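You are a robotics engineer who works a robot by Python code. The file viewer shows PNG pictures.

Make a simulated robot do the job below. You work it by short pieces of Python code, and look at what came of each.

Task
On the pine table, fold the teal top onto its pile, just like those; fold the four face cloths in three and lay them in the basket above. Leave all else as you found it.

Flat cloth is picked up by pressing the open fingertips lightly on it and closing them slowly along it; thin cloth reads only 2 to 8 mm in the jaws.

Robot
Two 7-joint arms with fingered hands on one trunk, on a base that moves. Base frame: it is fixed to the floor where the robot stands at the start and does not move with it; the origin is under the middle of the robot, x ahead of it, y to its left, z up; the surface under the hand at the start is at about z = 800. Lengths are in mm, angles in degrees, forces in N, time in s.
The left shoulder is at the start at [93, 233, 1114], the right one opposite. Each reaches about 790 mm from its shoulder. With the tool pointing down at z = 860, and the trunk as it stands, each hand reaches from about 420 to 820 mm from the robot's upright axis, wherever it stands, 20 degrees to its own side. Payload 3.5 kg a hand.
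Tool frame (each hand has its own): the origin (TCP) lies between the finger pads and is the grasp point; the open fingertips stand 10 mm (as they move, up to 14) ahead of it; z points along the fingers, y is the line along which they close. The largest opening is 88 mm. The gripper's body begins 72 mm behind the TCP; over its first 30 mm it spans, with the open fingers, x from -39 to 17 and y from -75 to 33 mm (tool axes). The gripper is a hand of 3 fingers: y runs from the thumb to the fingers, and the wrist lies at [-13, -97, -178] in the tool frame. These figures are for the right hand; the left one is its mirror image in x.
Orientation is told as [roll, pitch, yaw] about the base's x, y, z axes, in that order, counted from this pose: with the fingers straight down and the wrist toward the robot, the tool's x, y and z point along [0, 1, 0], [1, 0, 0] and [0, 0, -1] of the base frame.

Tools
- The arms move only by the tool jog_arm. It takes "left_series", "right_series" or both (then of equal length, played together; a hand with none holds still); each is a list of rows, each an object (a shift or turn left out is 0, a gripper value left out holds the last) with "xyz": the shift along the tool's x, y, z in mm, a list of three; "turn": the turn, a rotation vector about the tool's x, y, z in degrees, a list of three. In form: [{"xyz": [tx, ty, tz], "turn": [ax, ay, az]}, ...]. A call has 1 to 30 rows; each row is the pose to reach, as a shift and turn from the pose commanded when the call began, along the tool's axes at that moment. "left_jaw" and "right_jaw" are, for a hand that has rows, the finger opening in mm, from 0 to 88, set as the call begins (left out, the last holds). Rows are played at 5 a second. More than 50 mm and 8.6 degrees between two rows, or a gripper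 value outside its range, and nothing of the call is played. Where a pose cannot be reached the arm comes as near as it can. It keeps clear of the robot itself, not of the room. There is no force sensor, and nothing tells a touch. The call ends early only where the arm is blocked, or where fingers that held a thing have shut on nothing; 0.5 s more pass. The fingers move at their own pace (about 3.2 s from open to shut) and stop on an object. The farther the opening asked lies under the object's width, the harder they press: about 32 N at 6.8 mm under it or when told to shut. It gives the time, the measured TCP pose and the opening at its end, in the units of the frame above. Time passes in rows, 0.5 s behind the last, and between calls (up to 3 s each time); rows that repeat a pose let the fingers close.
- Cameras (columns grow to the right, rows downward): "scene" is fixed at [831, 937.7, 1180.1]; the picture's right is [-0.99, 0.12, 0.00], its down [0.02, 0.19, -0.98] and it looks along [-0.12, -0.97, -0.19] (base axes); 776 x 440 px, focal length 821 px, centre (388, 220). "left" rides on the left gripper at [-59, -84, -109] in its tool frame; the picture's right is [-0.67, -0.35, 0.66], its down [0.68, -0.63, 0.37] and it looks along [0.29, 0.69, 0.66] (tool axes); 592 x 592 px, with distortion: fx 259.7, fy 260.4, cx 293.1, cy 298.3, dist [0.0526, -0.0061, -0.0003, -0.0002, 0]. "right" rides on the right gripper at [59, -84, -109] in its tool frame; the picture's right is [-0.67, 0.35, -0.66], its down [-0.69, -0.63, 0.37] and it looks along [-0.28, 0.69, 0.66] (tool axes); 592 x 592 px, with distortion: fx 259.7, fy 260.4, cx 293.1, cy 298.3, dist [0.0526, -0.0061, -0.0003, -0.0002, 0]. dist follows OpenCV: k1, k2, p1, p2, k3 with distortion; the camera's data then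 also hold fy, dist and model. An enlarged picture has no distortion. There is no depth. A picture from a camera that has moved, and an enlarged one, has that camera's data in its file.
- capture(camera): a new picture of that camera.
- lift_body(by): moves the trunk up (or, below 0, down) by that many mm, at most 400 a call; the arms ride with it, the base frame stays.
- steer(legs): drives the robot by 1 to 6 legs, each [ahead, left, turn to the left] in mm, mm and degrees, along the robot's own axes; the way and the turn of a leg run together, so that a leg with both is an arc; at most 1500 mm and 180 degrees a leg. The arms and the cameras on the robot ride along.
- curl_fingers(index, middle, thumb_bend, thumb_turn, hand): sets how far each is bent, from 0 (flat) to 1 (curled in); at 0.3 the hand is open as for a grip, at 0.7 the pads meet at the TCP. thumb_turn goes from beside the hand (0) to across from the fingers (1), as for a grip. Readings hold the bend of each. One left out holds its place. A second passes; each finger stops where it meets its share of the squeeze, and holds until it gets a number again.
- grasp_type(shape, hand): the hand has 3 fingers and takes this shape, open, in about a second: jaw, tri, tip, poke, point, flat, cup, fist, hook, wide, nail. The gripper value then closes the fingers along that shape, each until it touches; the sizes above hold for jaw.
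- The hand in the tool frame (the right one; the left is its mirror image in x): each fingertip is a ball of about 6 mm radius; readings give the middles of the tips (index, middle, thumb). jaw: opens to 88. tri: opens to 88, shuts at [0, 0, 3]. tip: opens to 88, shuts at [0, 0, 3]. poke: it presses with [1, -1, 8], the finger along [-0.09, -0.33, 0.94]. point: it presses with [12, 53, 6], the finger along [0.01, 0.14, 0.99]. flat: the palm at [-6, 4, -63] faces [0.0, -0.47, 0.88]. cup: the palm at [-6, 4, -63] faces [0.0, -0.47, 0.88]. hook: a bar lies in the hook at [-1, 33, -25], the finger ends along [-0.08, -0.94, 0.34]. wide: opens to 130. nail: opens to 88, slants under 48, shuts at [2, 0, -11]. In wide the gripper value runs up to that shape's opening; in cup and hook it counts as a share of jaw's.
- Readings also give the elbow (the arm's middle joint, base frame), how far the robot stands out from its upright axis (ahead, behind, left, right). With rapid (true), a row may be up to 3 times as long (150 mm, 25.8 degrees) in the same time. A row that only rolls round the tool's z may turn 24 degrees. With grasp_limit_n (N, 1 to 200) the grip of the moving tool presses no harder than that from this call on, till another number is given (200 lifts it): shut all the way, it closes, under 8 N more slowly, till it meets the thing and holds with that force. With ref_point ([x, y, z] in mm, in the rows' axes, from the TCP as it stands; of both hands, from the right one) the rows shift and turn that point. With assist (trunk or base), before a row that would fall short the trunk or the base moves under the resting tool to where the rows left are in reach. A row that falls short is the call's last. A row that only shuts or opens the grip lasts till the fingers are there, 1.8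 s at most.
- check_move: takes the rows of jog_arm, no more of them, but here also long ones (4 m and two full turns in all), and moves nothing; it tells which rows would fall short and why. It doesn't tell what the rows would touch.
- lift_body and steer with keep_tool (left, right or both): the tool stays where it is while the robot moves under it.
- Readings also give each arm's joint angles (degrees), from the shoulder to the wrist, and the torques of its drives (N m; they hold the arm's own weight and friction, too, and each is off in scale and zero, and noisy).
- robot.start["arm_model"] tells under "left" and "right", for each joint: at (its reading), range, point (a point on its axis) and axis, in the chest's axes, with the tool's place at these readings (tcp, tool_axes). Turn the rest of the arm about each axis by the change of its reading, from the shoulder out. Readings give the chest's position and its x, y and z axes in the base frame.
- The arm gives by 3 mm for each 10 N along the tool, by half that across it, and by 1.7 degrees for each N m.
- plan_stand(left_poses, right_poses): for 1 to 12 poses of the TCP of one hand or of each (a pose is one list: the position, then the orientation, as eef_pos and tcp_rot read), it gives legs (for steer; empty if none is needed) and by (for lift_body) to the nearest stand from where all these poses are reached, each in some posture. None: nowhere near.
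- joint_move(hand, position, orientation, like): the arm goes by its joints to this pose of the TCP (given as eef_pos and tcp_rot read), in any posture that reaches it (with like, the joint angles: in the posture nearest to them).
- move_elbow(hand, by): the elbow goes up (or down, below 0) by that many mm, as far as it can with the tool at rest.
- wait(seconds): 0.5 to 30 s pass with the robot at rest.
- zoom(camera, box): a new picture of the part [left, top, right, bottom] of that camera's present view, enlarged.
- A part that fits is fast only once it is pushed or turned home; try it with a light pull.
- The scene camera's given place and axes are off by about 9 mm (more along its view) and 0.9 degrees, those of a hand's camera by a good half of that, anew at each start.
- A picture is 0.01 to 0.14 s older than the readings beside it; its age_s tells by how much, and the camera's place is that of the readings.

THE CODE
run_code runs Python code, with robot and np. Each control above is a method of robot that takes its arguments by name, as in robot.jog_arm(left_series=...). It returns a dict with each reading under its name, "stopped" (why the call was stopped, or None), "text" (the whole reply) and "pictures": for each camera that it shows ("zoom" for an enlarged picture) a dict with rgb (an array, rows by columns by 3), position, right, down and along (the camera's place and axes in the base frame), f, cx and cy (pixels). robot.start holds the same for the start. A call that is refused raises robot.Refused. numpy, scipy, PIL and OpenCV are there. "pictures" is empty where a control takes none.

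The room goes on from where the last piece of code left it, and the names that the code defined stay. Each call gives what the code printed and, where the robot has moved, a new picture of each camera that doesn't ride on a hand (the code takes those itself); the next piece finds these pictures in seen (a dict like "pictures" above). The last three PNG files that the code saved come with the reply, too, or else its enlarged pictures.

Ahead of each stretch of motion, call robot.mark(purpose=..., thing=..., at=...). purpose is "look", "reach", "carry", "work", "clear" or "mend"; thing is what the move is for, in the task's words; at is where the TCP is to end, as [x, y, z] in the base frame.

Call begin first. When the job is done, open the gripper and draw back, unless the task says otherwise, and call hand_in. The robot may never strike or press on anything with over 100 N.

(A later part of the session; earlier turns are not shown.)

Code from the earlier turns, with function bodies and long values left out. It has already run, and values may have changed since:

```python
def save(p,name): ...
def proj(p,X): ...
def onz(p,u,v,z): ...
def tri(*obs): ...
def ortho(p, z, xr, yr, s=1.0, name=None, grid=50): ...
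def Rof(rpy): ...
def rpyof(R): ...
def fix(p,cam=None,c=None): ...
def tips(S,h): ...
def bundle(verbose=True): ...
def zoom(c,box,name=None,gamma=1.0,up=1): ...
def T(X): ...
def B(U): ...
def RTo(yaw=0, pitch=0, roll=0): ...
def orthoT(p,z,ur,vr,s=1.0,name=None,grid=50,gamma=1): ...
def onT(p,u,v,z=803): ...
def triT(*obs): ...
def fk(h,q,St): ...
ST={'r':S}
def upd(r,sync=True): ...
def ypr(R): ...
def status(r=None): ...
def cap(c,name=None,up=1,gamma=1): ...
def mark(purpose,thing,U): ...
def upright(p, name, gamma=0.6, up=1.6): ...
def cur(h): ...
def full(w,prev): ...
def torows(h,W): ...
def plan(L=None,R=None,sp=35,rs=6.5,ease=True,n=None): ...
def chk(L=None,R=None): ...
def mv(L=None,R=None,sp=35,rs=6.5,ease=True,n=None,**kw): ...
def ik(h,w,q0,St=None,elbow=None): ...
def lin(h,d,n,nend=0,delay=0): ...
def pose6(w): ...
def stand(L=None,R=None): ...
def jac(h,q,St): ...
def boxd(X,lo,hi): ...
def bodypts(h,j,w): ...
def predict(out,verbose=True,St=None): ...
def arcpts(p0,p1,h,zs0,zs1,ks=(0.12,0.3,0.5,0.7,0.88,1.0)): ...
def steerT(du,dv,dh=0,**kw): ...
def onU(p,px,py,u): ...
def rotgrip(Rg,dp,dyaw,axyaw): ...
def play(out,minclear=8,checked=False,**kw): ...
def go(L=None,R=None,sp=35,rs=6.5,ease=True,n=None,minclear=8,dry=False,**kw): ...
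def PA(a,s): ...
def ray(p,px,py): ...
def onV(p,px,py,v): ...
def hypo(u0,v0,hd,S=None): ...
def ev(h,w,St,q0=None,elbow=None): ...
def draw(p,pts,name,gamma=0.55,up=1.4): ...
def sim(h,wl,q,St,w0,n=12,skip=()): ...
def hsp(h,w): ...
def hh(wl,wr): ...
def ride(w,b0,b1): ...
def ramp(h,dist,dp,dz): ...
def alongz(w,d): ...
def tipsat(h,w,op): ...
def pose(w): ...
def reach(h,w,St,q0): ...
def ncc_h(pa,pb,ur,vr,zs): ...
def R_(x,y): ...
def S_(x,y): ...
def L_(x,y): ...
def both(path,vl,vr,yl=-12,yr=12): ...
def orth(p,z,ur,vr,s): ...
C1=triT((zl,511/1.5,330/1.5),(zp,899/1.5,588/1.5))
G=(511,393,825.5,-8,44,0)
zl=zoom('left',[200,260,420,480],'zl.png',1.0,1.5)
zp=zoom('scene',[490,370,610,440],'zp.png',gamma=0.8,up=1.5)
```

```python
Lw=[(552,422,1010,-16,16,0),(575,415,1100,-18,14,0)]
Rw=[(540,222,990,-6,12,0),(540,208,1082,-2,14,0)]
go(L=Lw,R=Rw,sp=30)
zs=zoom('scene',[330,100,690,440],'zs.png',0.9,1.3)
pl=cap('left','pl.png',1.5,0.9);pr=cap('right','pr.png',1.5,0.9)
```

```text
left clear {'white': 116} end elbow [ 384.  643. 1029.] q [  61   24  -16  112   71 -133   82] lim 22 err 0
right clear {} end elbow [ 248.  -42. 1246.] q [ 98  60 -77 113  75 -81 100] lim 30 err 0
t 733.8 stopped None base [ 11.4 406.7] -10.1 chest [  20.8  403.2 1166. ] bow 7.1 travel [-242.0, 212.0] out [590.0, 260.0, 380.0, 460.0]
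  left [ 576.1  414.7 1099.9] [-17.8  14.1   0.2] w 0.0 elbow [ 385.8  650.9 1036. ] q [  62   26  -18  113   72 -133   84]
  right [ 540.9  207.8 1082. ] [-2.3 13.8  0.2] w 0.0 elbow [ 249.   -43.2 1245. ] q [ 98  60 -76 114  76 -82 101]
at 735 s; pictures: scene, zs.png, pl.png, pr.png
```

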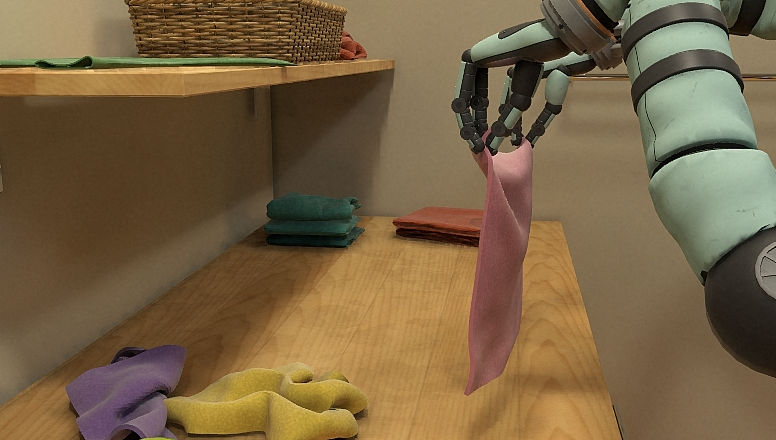

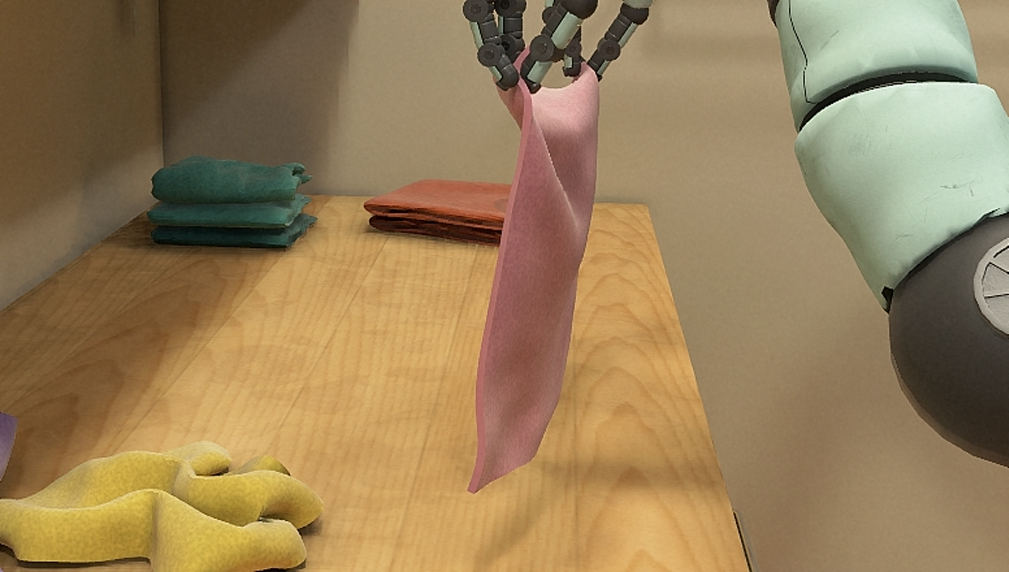

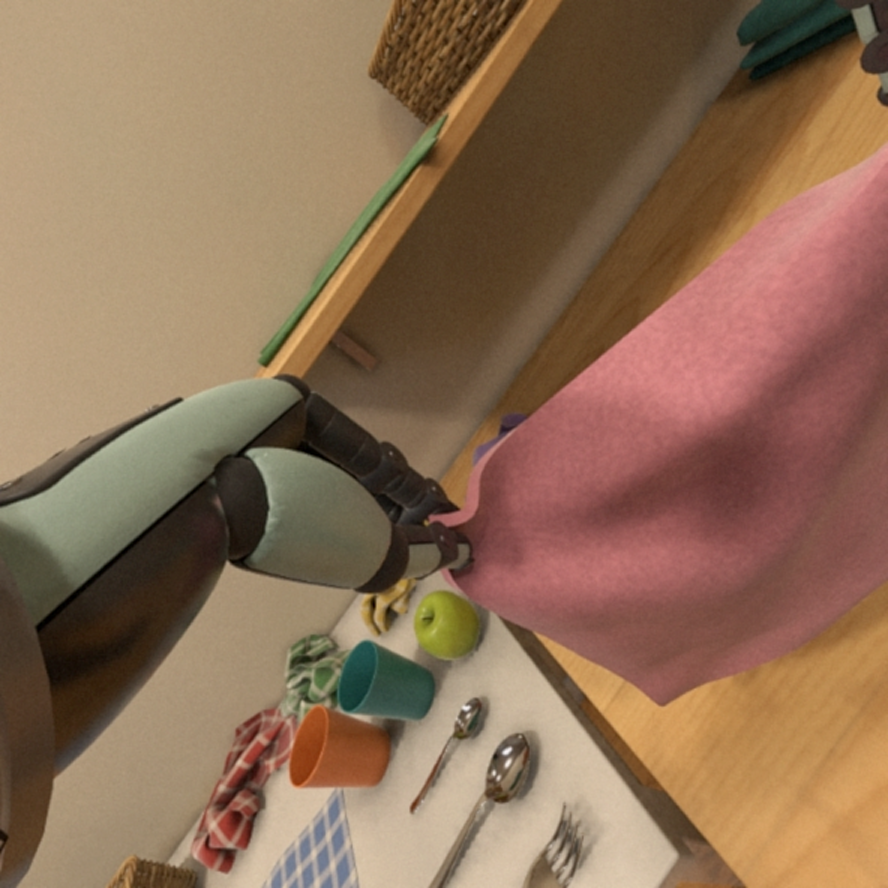

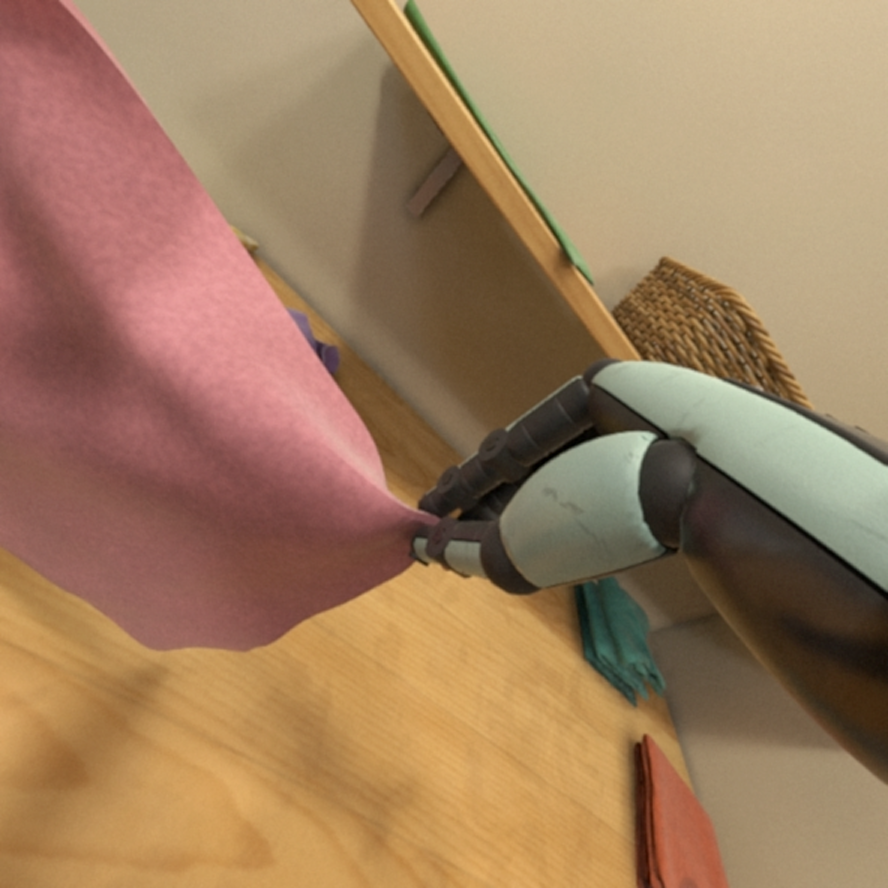

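```python
mark('carry','pink face cloth to the free part of the table',[720,-105,1090])
steerT(163-11.4,-103-406.7,10.1)
status()
zs=zoom('scene',[270,70,500,330],'zs.png',0.9,1.6)
pl=cap('left','pl.png',1.5,0.9);pr=cap('right','pr.png',1.5,0.9)
```

```text
t 738.6 stopped None base [201.7 -87.8] 0.0 chest [ 212.5  -87.2 1166. ] bow 7.1 travel [-242.0, 212.0] out [590.0, 250.0, 380.0, 460.0]
  left [ 757.3   21.6 1099.6] [-7.7 14.1  0.2] w 0.0 elbow [ 528.5  221.3 1036. ] q [  62   26  -18  113   72 -133   84]
  right [ 759.  -188.3 1081.6] [ 7.8 13.8  0.2] w 0.0 elbow [ 514.5 -486.1 1245. ] q [ 98  60 -76 114  76 -82 101]
t 738.6 stopped None base [201.7 -87.8] 0.0 chest [ 212.5  -87.2 1166. ] bow 7.1 travel [-242.0, 212.0] out [590.0, 250.0, 380.0, 460.0]
  left [ 757.3   21.6 1099.6] [-7.7 14.1  0.2] w 0.0 elbow [ 528.5  221.3 1036. ] q [  62   26  -18  113   72 -133   84]
  right [ 759.  -188.3 1081.6] [ 7.8 13.8  0.2] w 0.0 elbow [ 514.5 -486.1 1245. ] q [ 98  60 -76 114  76 -82 101]
at 739 s; pictures: scene, zs.png, pl.png, pr.png
```

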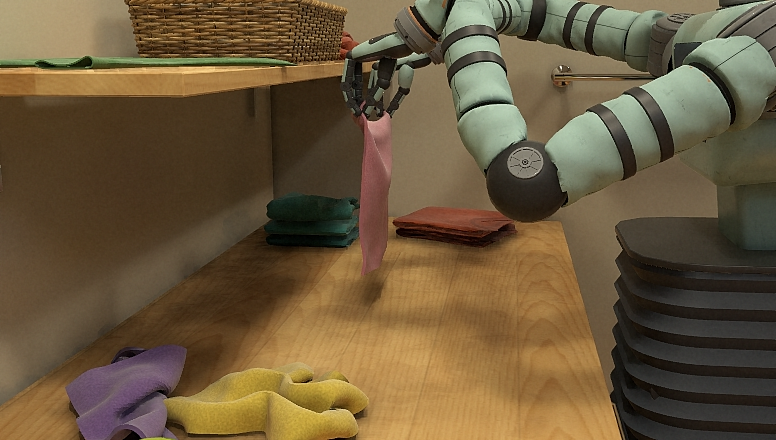

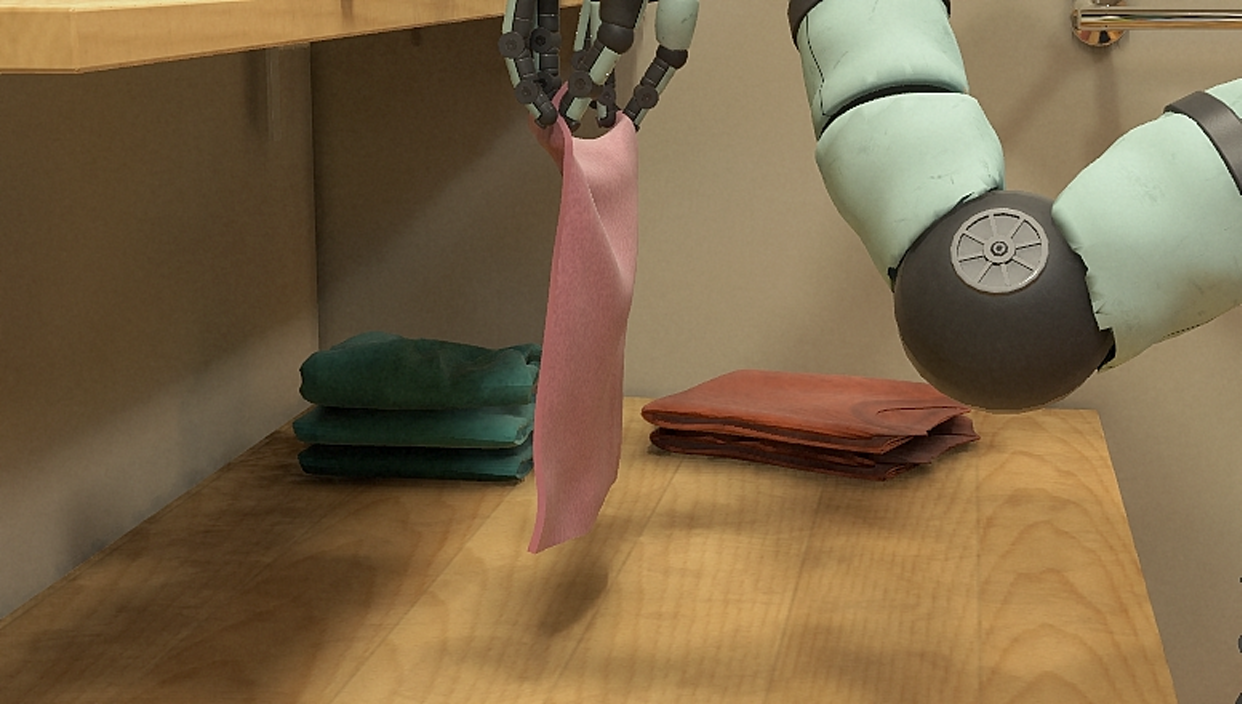

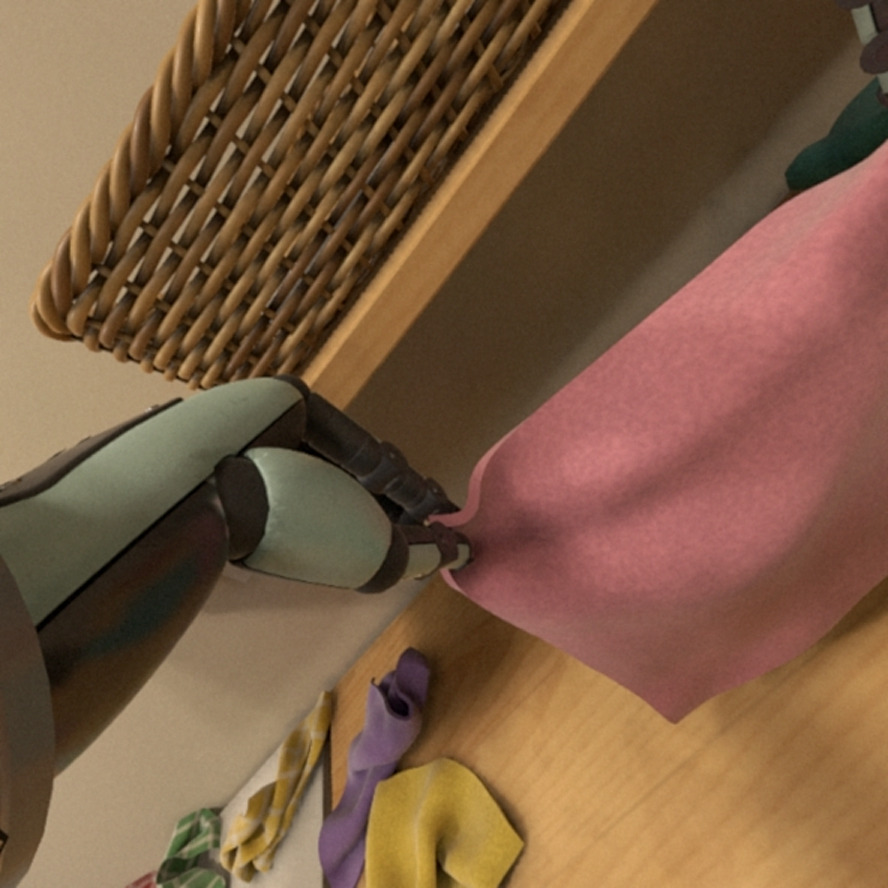

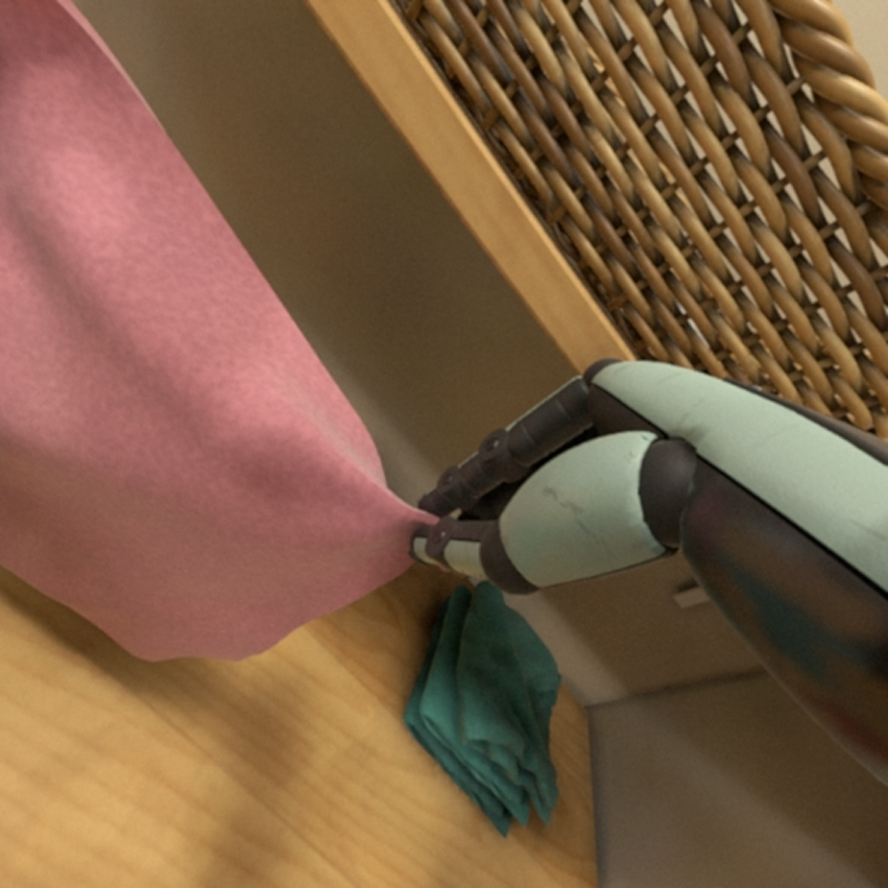

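```python
zb=zoom('scene',[540,200,776,440],'zb.png',0.7,1.4)
print('LB',triT((zs,533/1.6,552/1.6),(pl,676/1.5,724/1.5)))
print('kink',[onU(pr,145/1.5,660/1.5,u).round(0) for u in (735,745,755)],[onV(zs,615/1.6,482/1.6,v).round(0) for v in (-140,-160,-180)])
print('k2',[onU(pr,245/1.5,658/1.5,u).round(0) for u in (755,765,775,785)])
print('mid',triT((zs,592/1.6,530/1.6),(pl,815/1.5,645/1.5)))
z3=zoom('scene',[340,220,410,290],'z3.png',0.8,1.2)
z4=zoom('right',[40,340,280,480],'z4.png',1.0,1.4)
```

```text
LB (array([755.4,  52.9, 870.6]), [8.0, 8.0])
kink [array([ 735., -160.,  899.]), array([ 745., -162.,  870.]), array([ 755., -164.,  840.])] [array([ 750., -140.,  864.]), array([ 754., -160.,  859.]), array([ 757., -180.,  854.])]
k2 [array([ 755., -196.,  922.]), array([ 765., -201.,  900.]), array([ 775., -206.,  877.]), array([ 785., -210.,  855.])]
mid (array([742.9, -39.6, 859.9]), [5.0, 5.0])
at 739 s; pictures: zb.png, z3.png, z4.png
```

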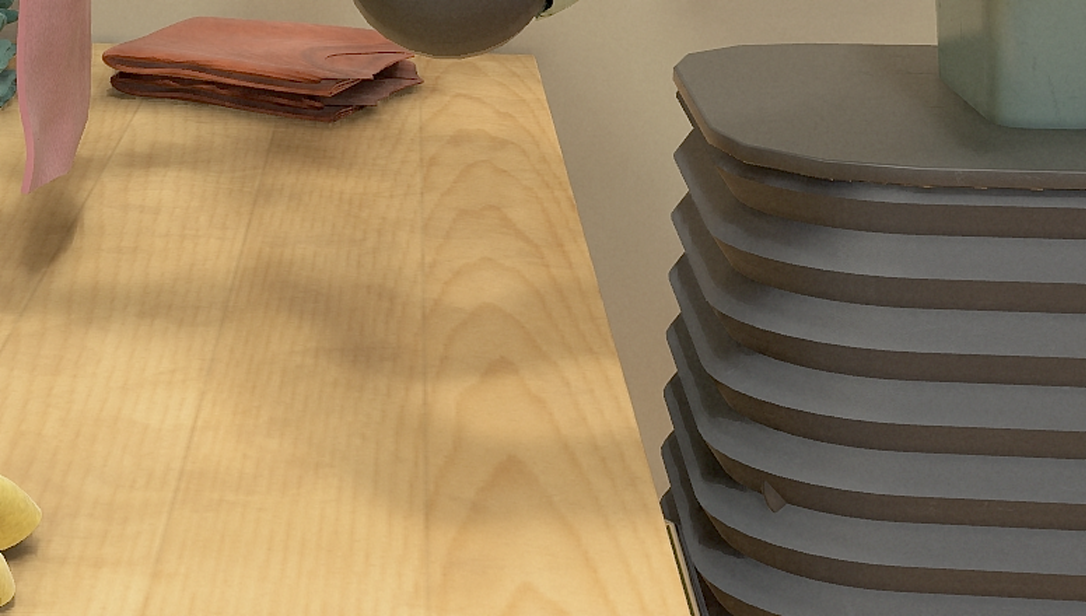

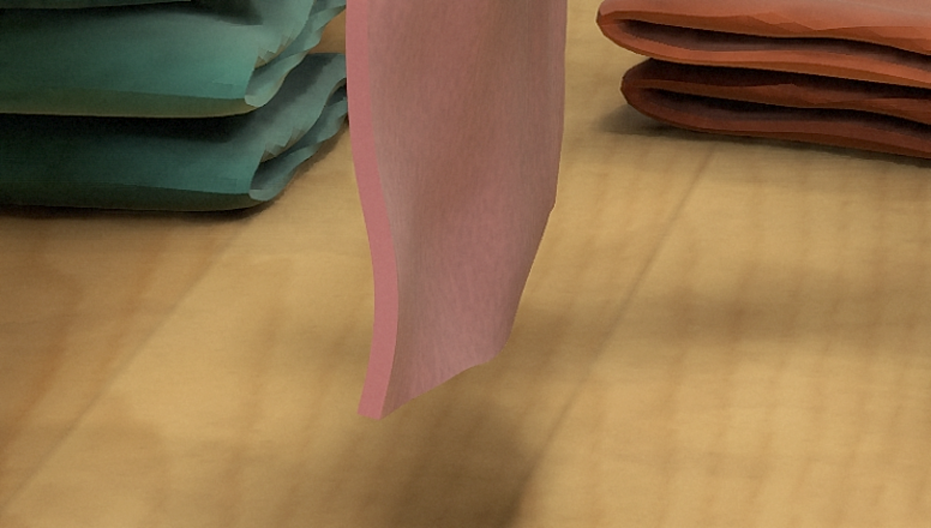

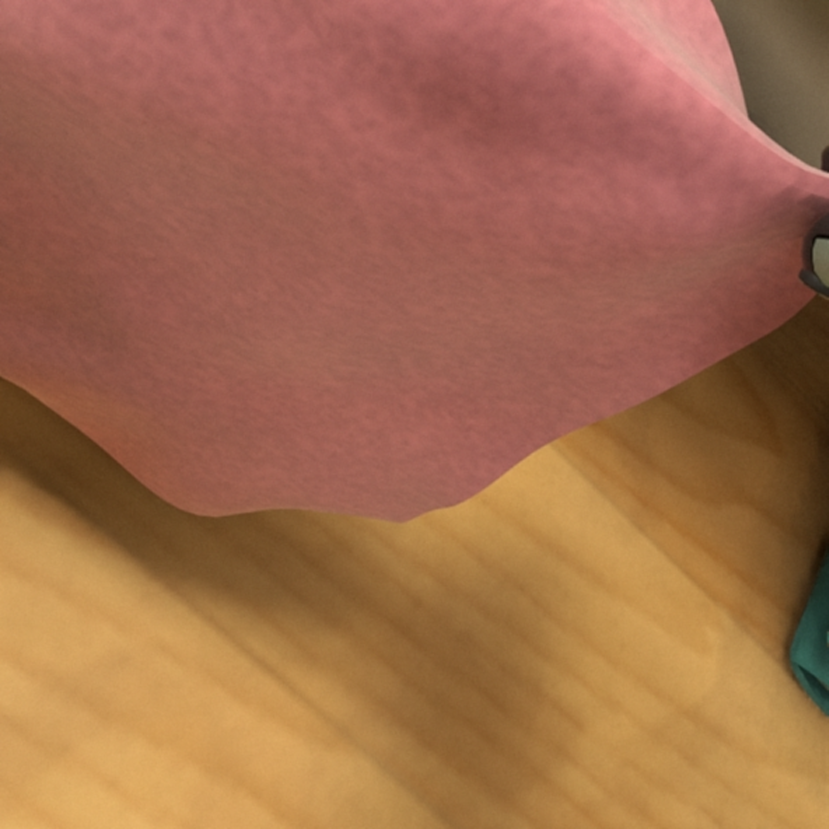

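```python
zs=zoom('scene',[300,90,440,300],'zs.png',0.9,1.8)
pl=cap('left','pl.png',1.5,0.9);pr=cap('right','pr.png',1.5,0.9)
```

```text
at 739 s; pictures: zs.png, pl.png, pr.png
```

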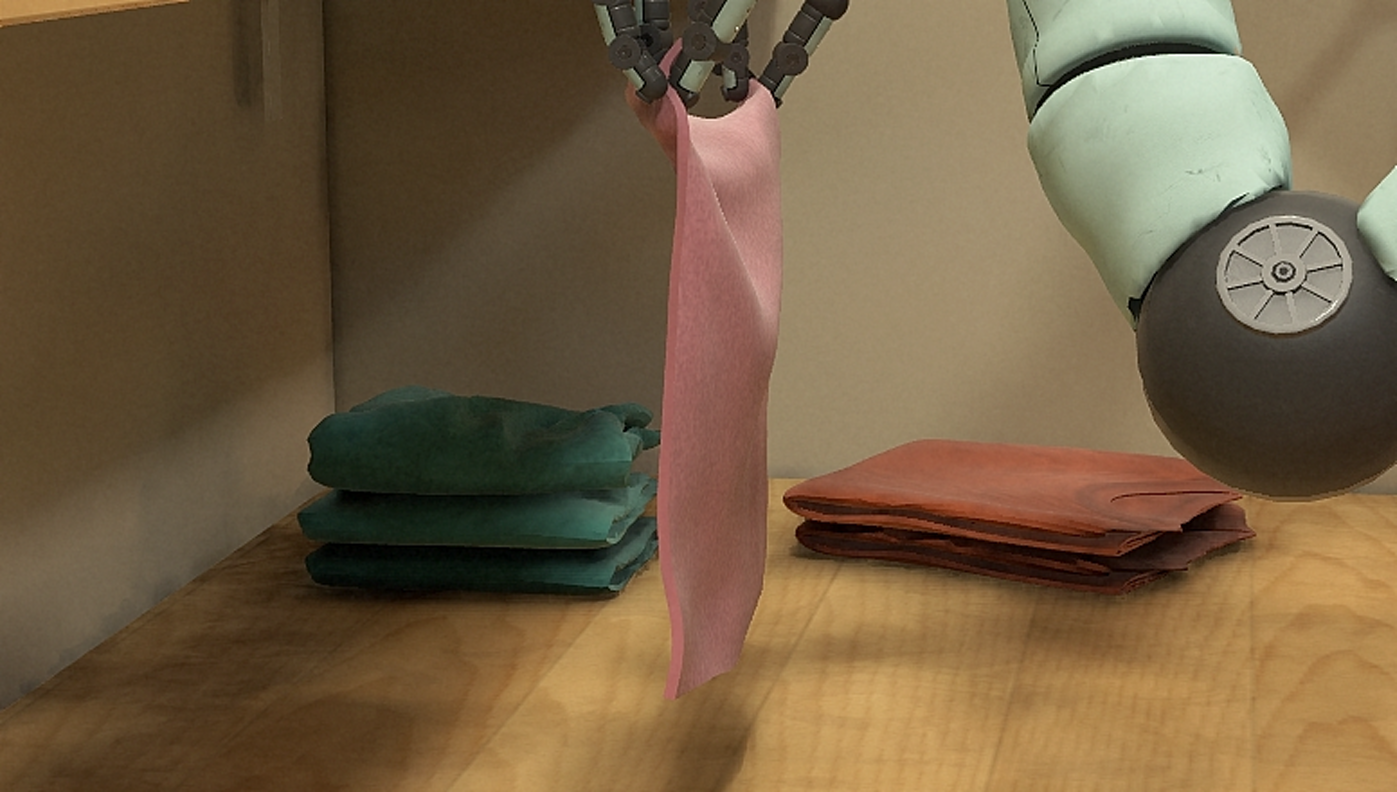

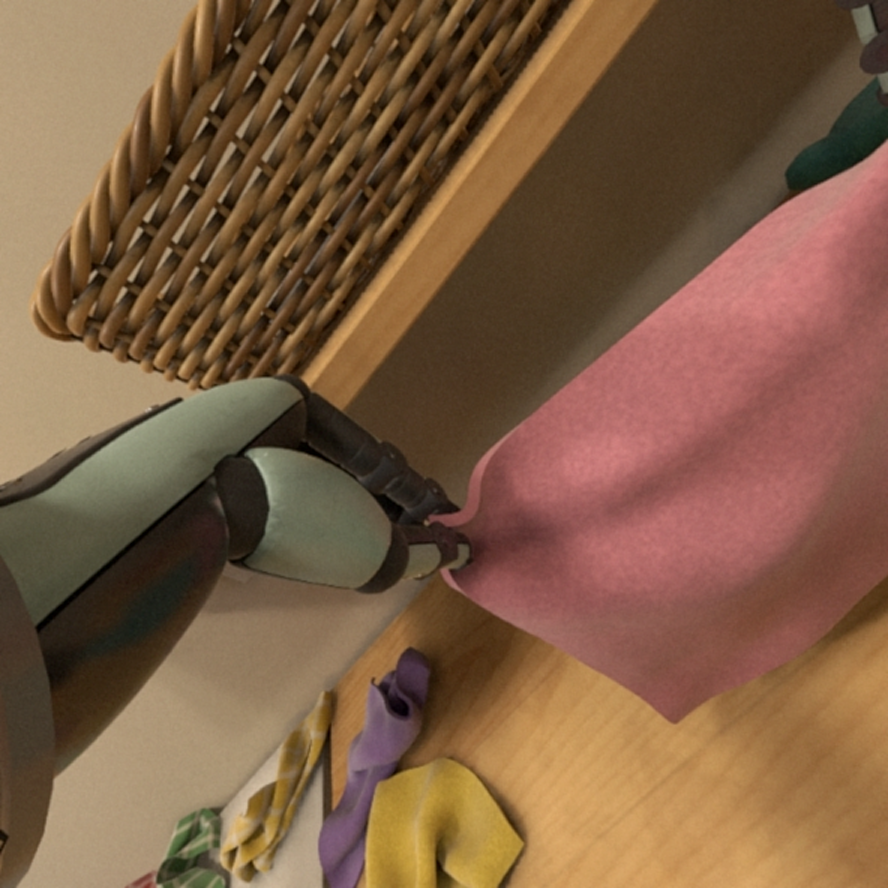

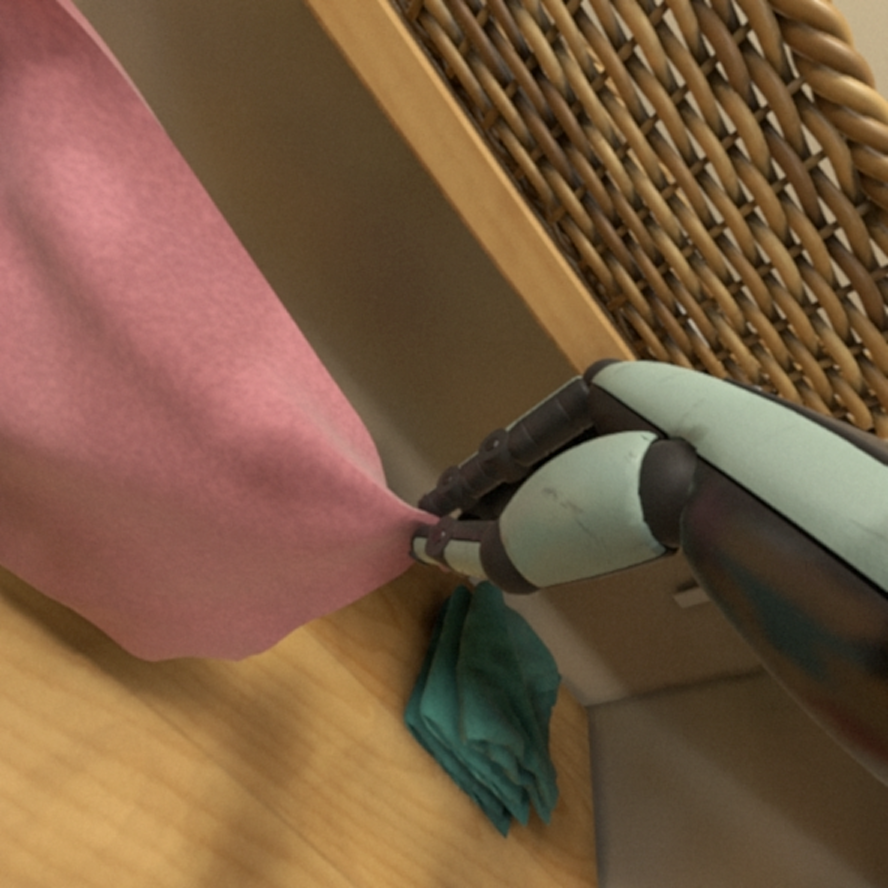

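```python
print('LB',triT((zs,672/1.8,698/1.8),(pl,676/1.5,724/1.5)))
print('mid',triT((zs,738/1.8,665/1.8),(pl,815/1.5,645/1.5)))
print('kink',triT((zs,763/1.8,590/1.8),(pr,145/1.5,660/1.5)))
print('Ltop',onV(zs,682/1.8,40/1.8,30))
qL=np.array([62,26,-18,113,72,-133,84.]);qR=np.array([98,60,-76,114,76,-82,101.])
for u0 in (202,175,160):
    St=hypo(u0,-88,0,ST['r'])
    print('--',u0)
    sim('left',[(775,22,1030,-8,12,0),(680,22,950,-8,18,0),(605,22,885,-8,10,0),(690,22,830,-8,-10,0),(620,0,813,-12,10,0),(625,0,811,-12,24,0)],qL,St,(u0+555,22,1100,-8,14,0))
    sim('right',[(775,-188,1012,8,12,0),(680,-188,930,8,18,0),(605,-188,868,8,10,0),(680,-188,830,8,15,0),(620,-180,813,12,10,0),(625,-180,811,12,24,0)],qR,St,(u0+555,-188,1082,8,14,0))
```

```text
LB (array([747.6,  51.5, 871.4]), [0.9, 0.9])
mid (array([738. , -39.9, 860.5]), [0.4, 0.4])
kink (array([ 747.3, -162.9,  861.8]), [0.3, 0.3])
Ltop [ 747.7   30.  1110.8]
-- 202
left [625.   0. 811. -12.  24.   0.] {'shelf': 19, 'table': 48, 'bfront': 36, 'bleft': 42} elbow [328. 294. 904.] q [ 17  33 -49 123   0 -75  79] lim 7 err 0
right [ 625. -180.  811.   12.   24.    0.] {'rail': 79, 'shelf': 24, 'table': 54, 'bfront': 41, 'bright': 89} elbow [ 487. -490. 1045.] q [ 59  48 -96 124  12 -93 133] lim 9 err 0
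-- 175
left [625.   0. 811. -12.  24.   0.] {'shelf': 29, 'table': 54, 'bfront': 50, 'bleft': 55} elbow [312. 284. 902.] q [ 19  31 -46 119   2 -72  75] lim 12 err 0
right [ 625. -180.  811.   12.   24.    0.] {'rail': 75, 'shelf': 39, 'table': 54, 'bfront': 60} elbow [ 461. -490. 1047.] q [ 59  48 -93 120  11 -87 128] lim 13 err 0
-- 160
left [625.   0. 811. -12.  24.   0.] {'shelf': 32, 'table': 54, 'bfront': 53, 'bleft': 58} elbow [305. 279. 902.] q [ 20  30 -45 116   3 -70  73] lim 15 err 0
right [ 625. -180.  811.   12.   24.    0.] {'rail': 75, 'shelf': 44, 'table': 54, 'bfront': 65} elbow [ 447. -489. 1047.] q [ 59  48 -91 118  11 -83 126] lim 16 err 0
at 739 s; pictures: none, as the robot has not moved
```

```python
Lw=[(776,20,1032,-8,12,0),(745,18,998,-8,16,0),(680,16,951,-8,18,0),(626,14,904,-8,14,0),(602,14,882,-8,6,0)]
Rw=[(776,-192,1021,8,12,0),(745,-194,988,8,16,0),(680,-196,941,8,18,0),(626,-198,894,8,14,0),(602,-198,872,8,10,0)]
print([hh(a,b)[0] for a,b in zip(Lw,Rw)])
mark('work','fold the pink face cloth: first third',Lw[-1][:3])
go(L=Lw,R=Rw,sp=[20,20,22,22,18],rs=5)
zs=zoom('scene',[340,220,530,350],'zs.png',0.9,1.6)
pl=cap('left','pl.png',1.5,0.9);pr=cap('right','pr.png',1.5,0.9)
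```

```text
[83, 85, 85, 84, 82]
left clear {'shelf': 12, 'table': 47, 'bfront': 30, 'bleft': 37} end elbow [366. 254. 899.] q [  23   25  -36  134   43 -120   83] lim 9 err 0
right clear {'rail': 67, 'shelf': 17, 'bfront': 35, 'bright': 85} end elbow [ 500. -505. 1103.] q [  69   55  -89  137   44 -100  131] lim 7 err 0
t 743.3 stopped None base [201.7 -87.8] 0.0 chest [ 210.9  -86.5 1166. ] bow 7.0 travel [-242.0, 212.0] out [430.0, 250.0, 410.0, 490.0]
  left [602.3  14.5 882. ] [-8.2  6.2  0.1] w 0.0 elbow [364.8 255.6 900. ] q [  23   25  -36  135   43 -120   83]
  right [ 601.3 -197.1  872.3] [8.  9.9 0.1] w 0.0 elbow [ 498.8 -504.9 1103. ] q [  69   55  -88  137   44 -101  131]
at 743 s; pictures: scene, zs.png, pl.png, pr.png
```

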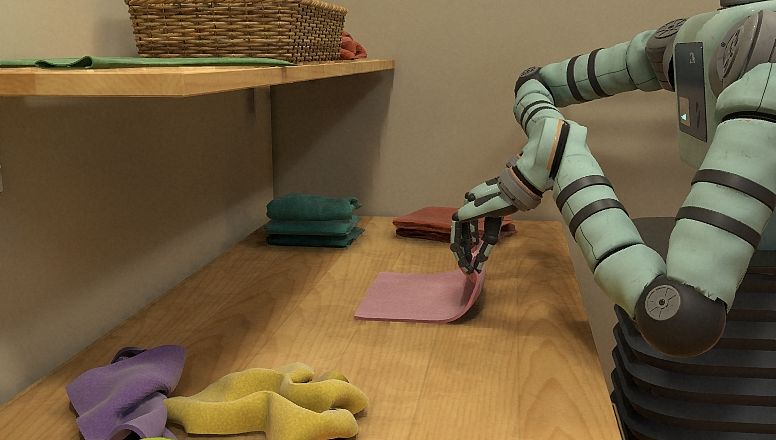

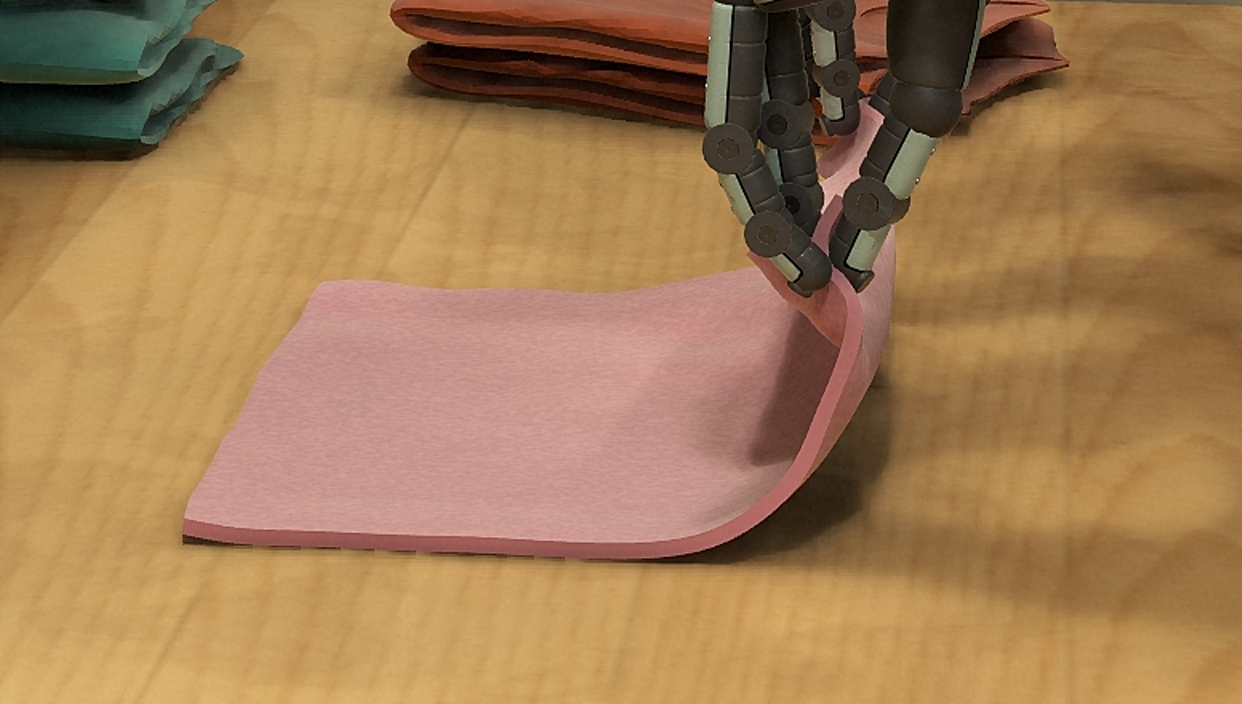

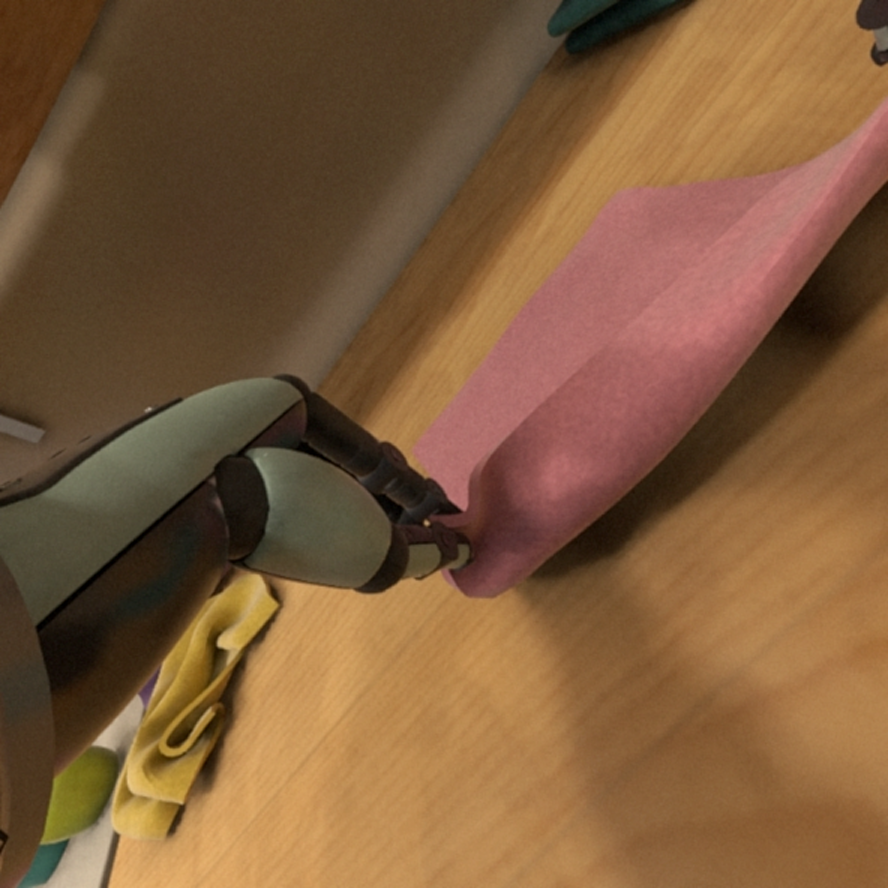

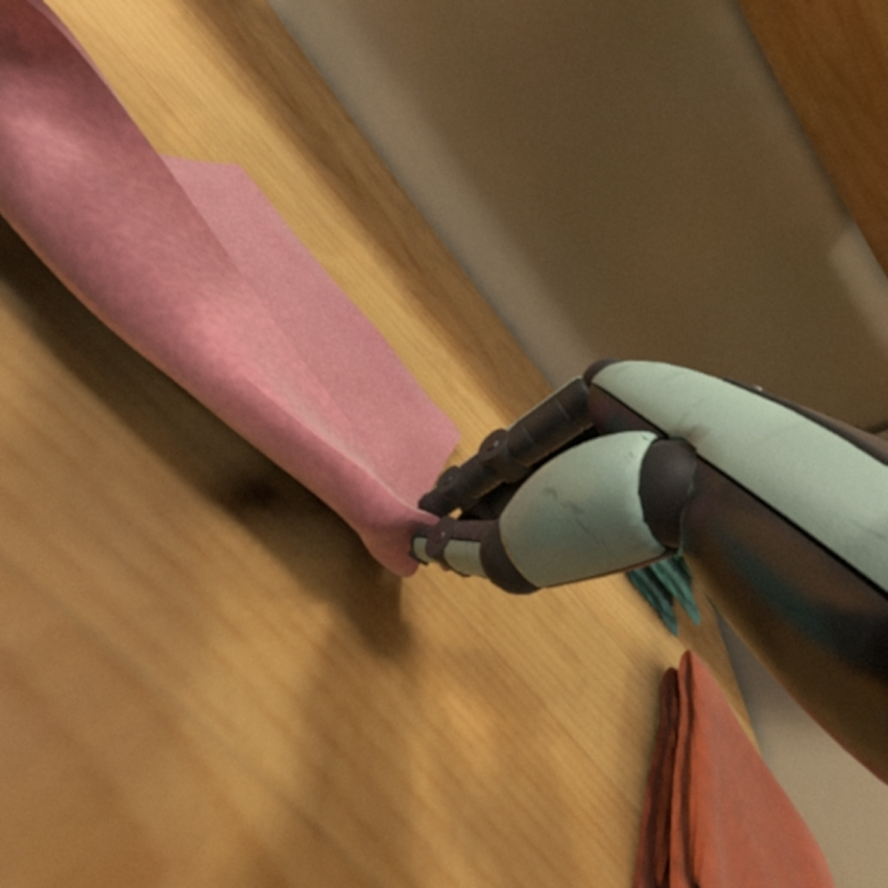

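```python
print('FL',triT((zs,184/1.6,518/1.6),(pr,241/1.5,166/1.5)),triT((zs,184/1.6,518/1.6),(pl,414/1.5,448/1.5)))
print('FR',triT((zs,320/1.6,283/1.6),(pr,461/1.5,435/1.5)),triT((zs,320/1.6,283/1.6),(pl,622/1.5,190/1.5)))
prof=[(184,526),(300,538),(500,546),(640,550),(700,543),(750,518),(800,470),(835,400),(855,330),(845,285),(825,260),(828,225),(840,198)]
P=np.array([onV(zs,x/1.6,y/1.6,38) for x,y in prof]);print(P.round(0));print(np.cumsum(np.linalg.norm(np.diff(P,axis=0),axis=1)).round(0))
```

```text
FL (array([764.6,  34.8, 806.8]), [0.6, 0.6]) (array([764.8,  33.8, 806.5]), [0.6, 0.6])
FR (array([ 767.2, -207.4,  805.4]), [0.7, 0.7]) (array([ 767.2, -209.8,  804. ]), [0.2, 0.2])
[[764.  38. 805.]
 [733.  38. 804.]
 [680.  38. 804.]
 [644.  38. 805.]
 [628.  38. 808.]
 [615.  38. 815.]
 [603.  38. 829.]
 [594.  38. 848.]
 [590.  38. 866.]
 [592.  38. 878.]
 [598.  38. 885.]
 [597.  38. 894.]
 [594.  38. 901.]]
[ 31.  84. 120. 136. 151. 169. 190. 210. 222. 230. 239. 247.]
at 743 s; pictures: none, as the robot has not moved
```

```python
Lw=[(631,14,887,-8,2,0),(665,14,877,-8,-5,0),(689,14,856,-8,-13,0),(700,14,828,-8,-20,0)]
Rw=[(631,-198,877,8,10,0),(660,-198,868,8,11,0),(680,-198,850,8,13,0),(688,-198,828,8,16,0)]
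go(L=Lw,R=Rw,sp=14,rs=5)
zs=zoom('scene',[335,230,505,345],'zs.png',0.9,1.6)
pl=cap('left');pr=cap('right')
orthoT(pr,810,(580,820),(-260,80),3,'o2.png',gamma=1.0)
orthoT(pl,810,(580,820),(-260,80),3,'o1.png',gamma=1.0)
```

```text
left clear {'table': 43} end elbow [457. 200. 940.] q [  42   17  -27   92   66 -122   73] lim 12 err 0
right clear {'rail': 69, 'table': 80} end elbow [ 502. -490. 1085.] q [ 67  51 -90 117  28 -81 123] lim 8 err 0
t 745.8 stopped None base [201.7 -87.8] 0.0 chest [ 211.7  -86.6 1166.3] bow 7.0 travel [-242.0, 212.0] out [560.0, 250.0, 360.0, 480.0]
  left [700.3  14.2 828.3] [ -7.9 -19.8   0.1] w 0.0 elbow [454.4 200.1 938. ] q [  42   17  -26   93   66 -123   74]
  right [ 687.2 -197.9  827.7] [ 7.8 16.   0.1] w 0.0 elbow [ 500.5 -492.  1082. ] q [ 66  51 -89 118  28 -82 123]
at 746 s; pictures: scene, zs.png, o2.png, o1.png
```

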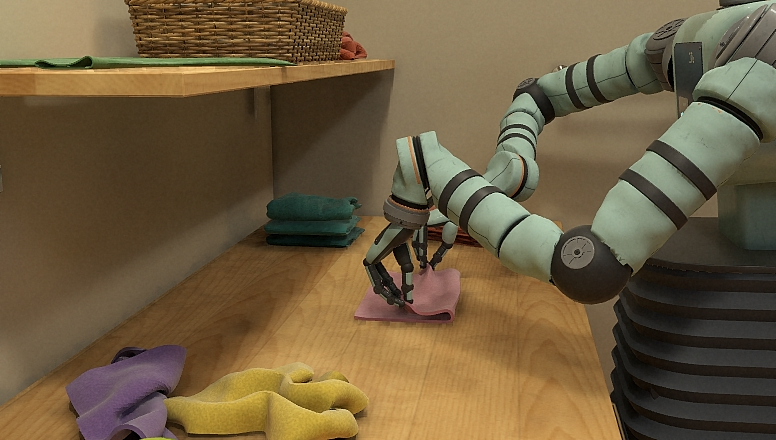

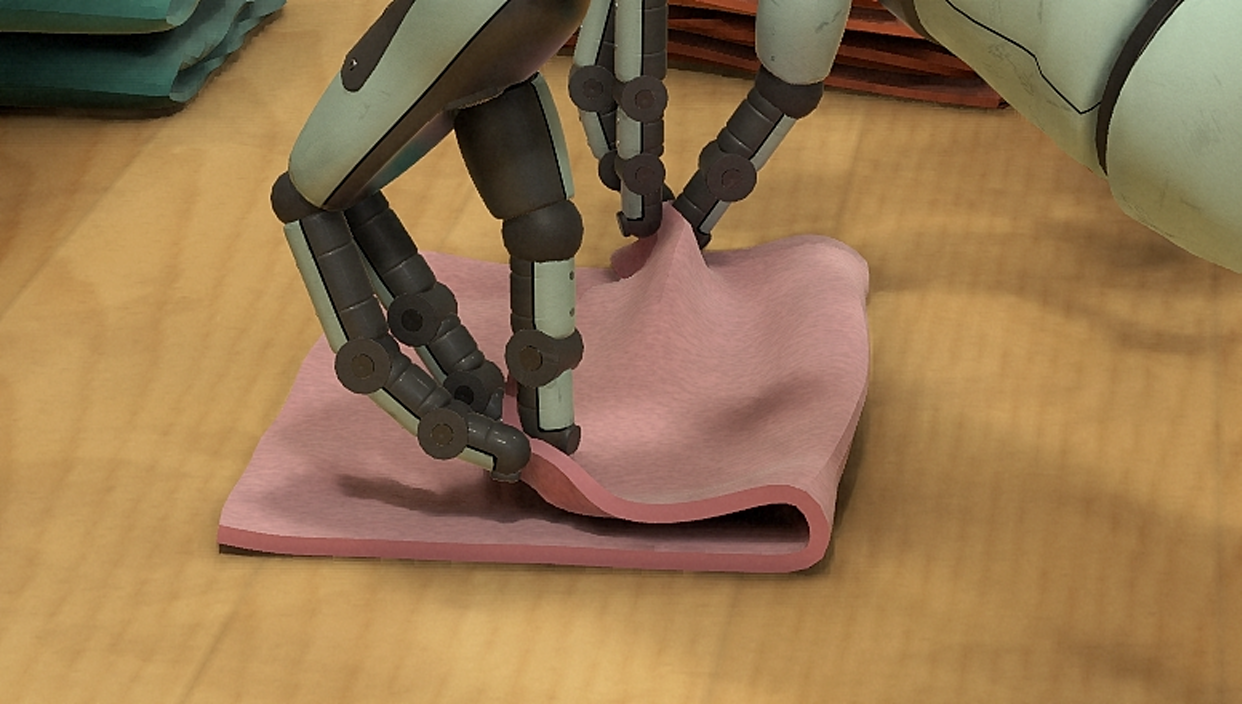

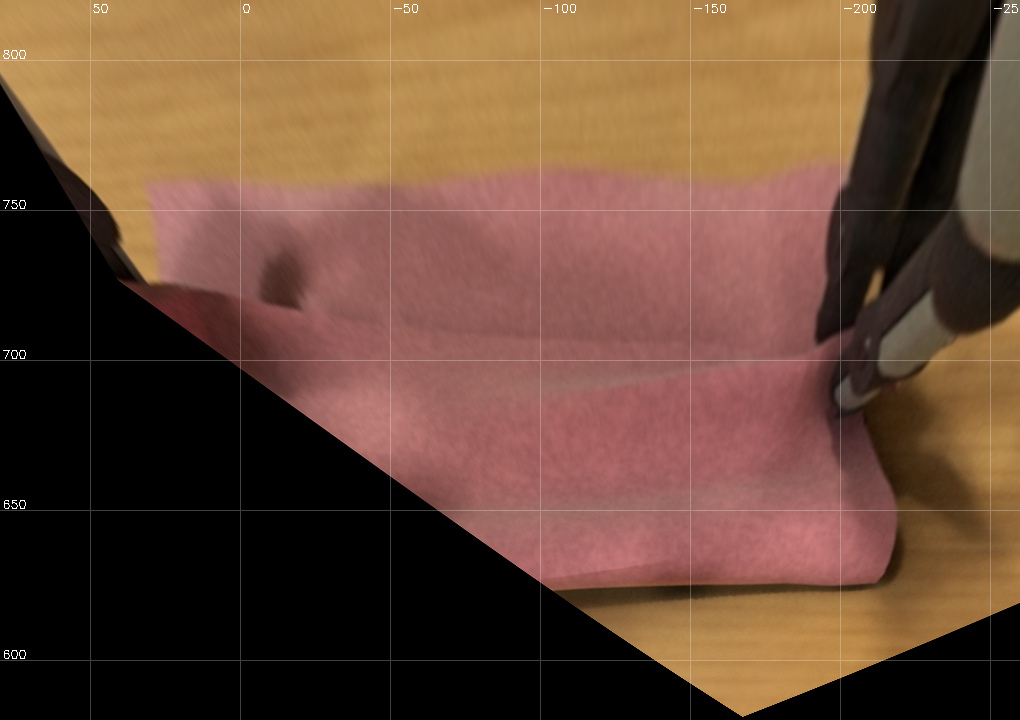

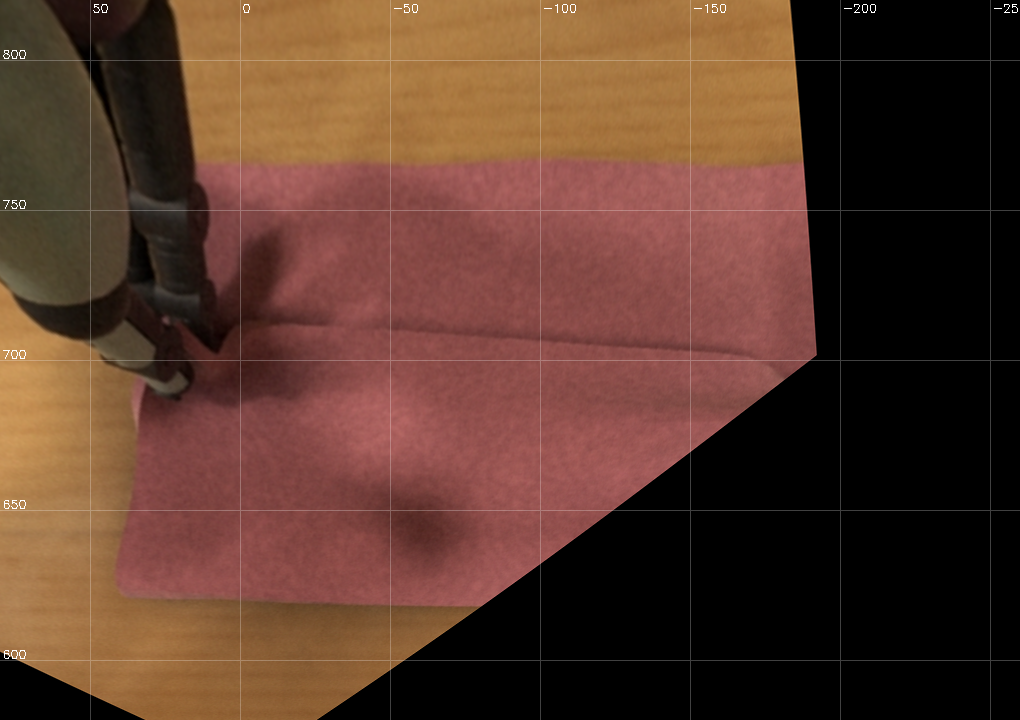

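```python
mark('clear','pink face cloth',(640,-90,880))
go(L=[(709,13,827,-8,-20,0)],R=[(695,-197,828,8,14,0)],n=5,lj=26,rj=28,quiet=True)
mark('reach','crease of the pink face cloth',(637,-90,813))
go(L=[(718,12,858,-9,-12,0),(675,9,885,-11,0,0),(636,8,858,-12,9,0)],R=[(698,-196,860,8,10,0),(670,-188,885,10,8,0),(637,-183,858,12,9,0)],sp=22,lj=39,rj=39)
zs=zoom('scene',[335,230,505,345],'zs.png',0.9,1.6)
pl=cap('left');pr=cap('right')
orthoT(pr,812,(580,820),(-260,80),3,'o2.png',gamma=1.0)
orthoT(pl,812,(580,820),(-260,80),3,'o1.png',gamma=1.0)
```

```text
left clear {'table': 56} end elbow [462. 196. 943.] q [  43   16  -26   89   65 -120   71] lim 39 err 0
right clear {'rail': 86, 'table': 79} end elbow [ 507. -488. 1089.] q [ 68  51 -89 115  31 -79 120] lim 27 err 0
left clear {'table': 46} end elbow [368. 263. 904.] q [  24   26  -36  126   35 -101   72] lim 17 err 0
right clear {'rail': 82, 'table': 95} end elbow [ 508. -494. 1108.] q [ 71  53 -89 128  41 -87 121] lim 16 err 0
t 749.2 stopped None base [201.7 -87.8] 0.0 chest [ 210.6  -86.3 1166. ] bow 7.0 travel [-242.0, 212.0] out [490.0, 250.0, 420.0, 480.0]
  left [635.4   8.9 858. ] [-12.2   9.   -0.1] w 38.3 elbow [365.5 264.1 904. ] q [  23   27  -36  127   35 -102   72]
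  right [ 636.6 -182.2  858.7] [11.8  9.1  0.1] w 36.5 elbow [ 510.  -492.5 1111. ] q [ 72  53 -90 128  42 -88 122]
at 749 s; pictures: scene, zs.png, o2.png, o1.png
```

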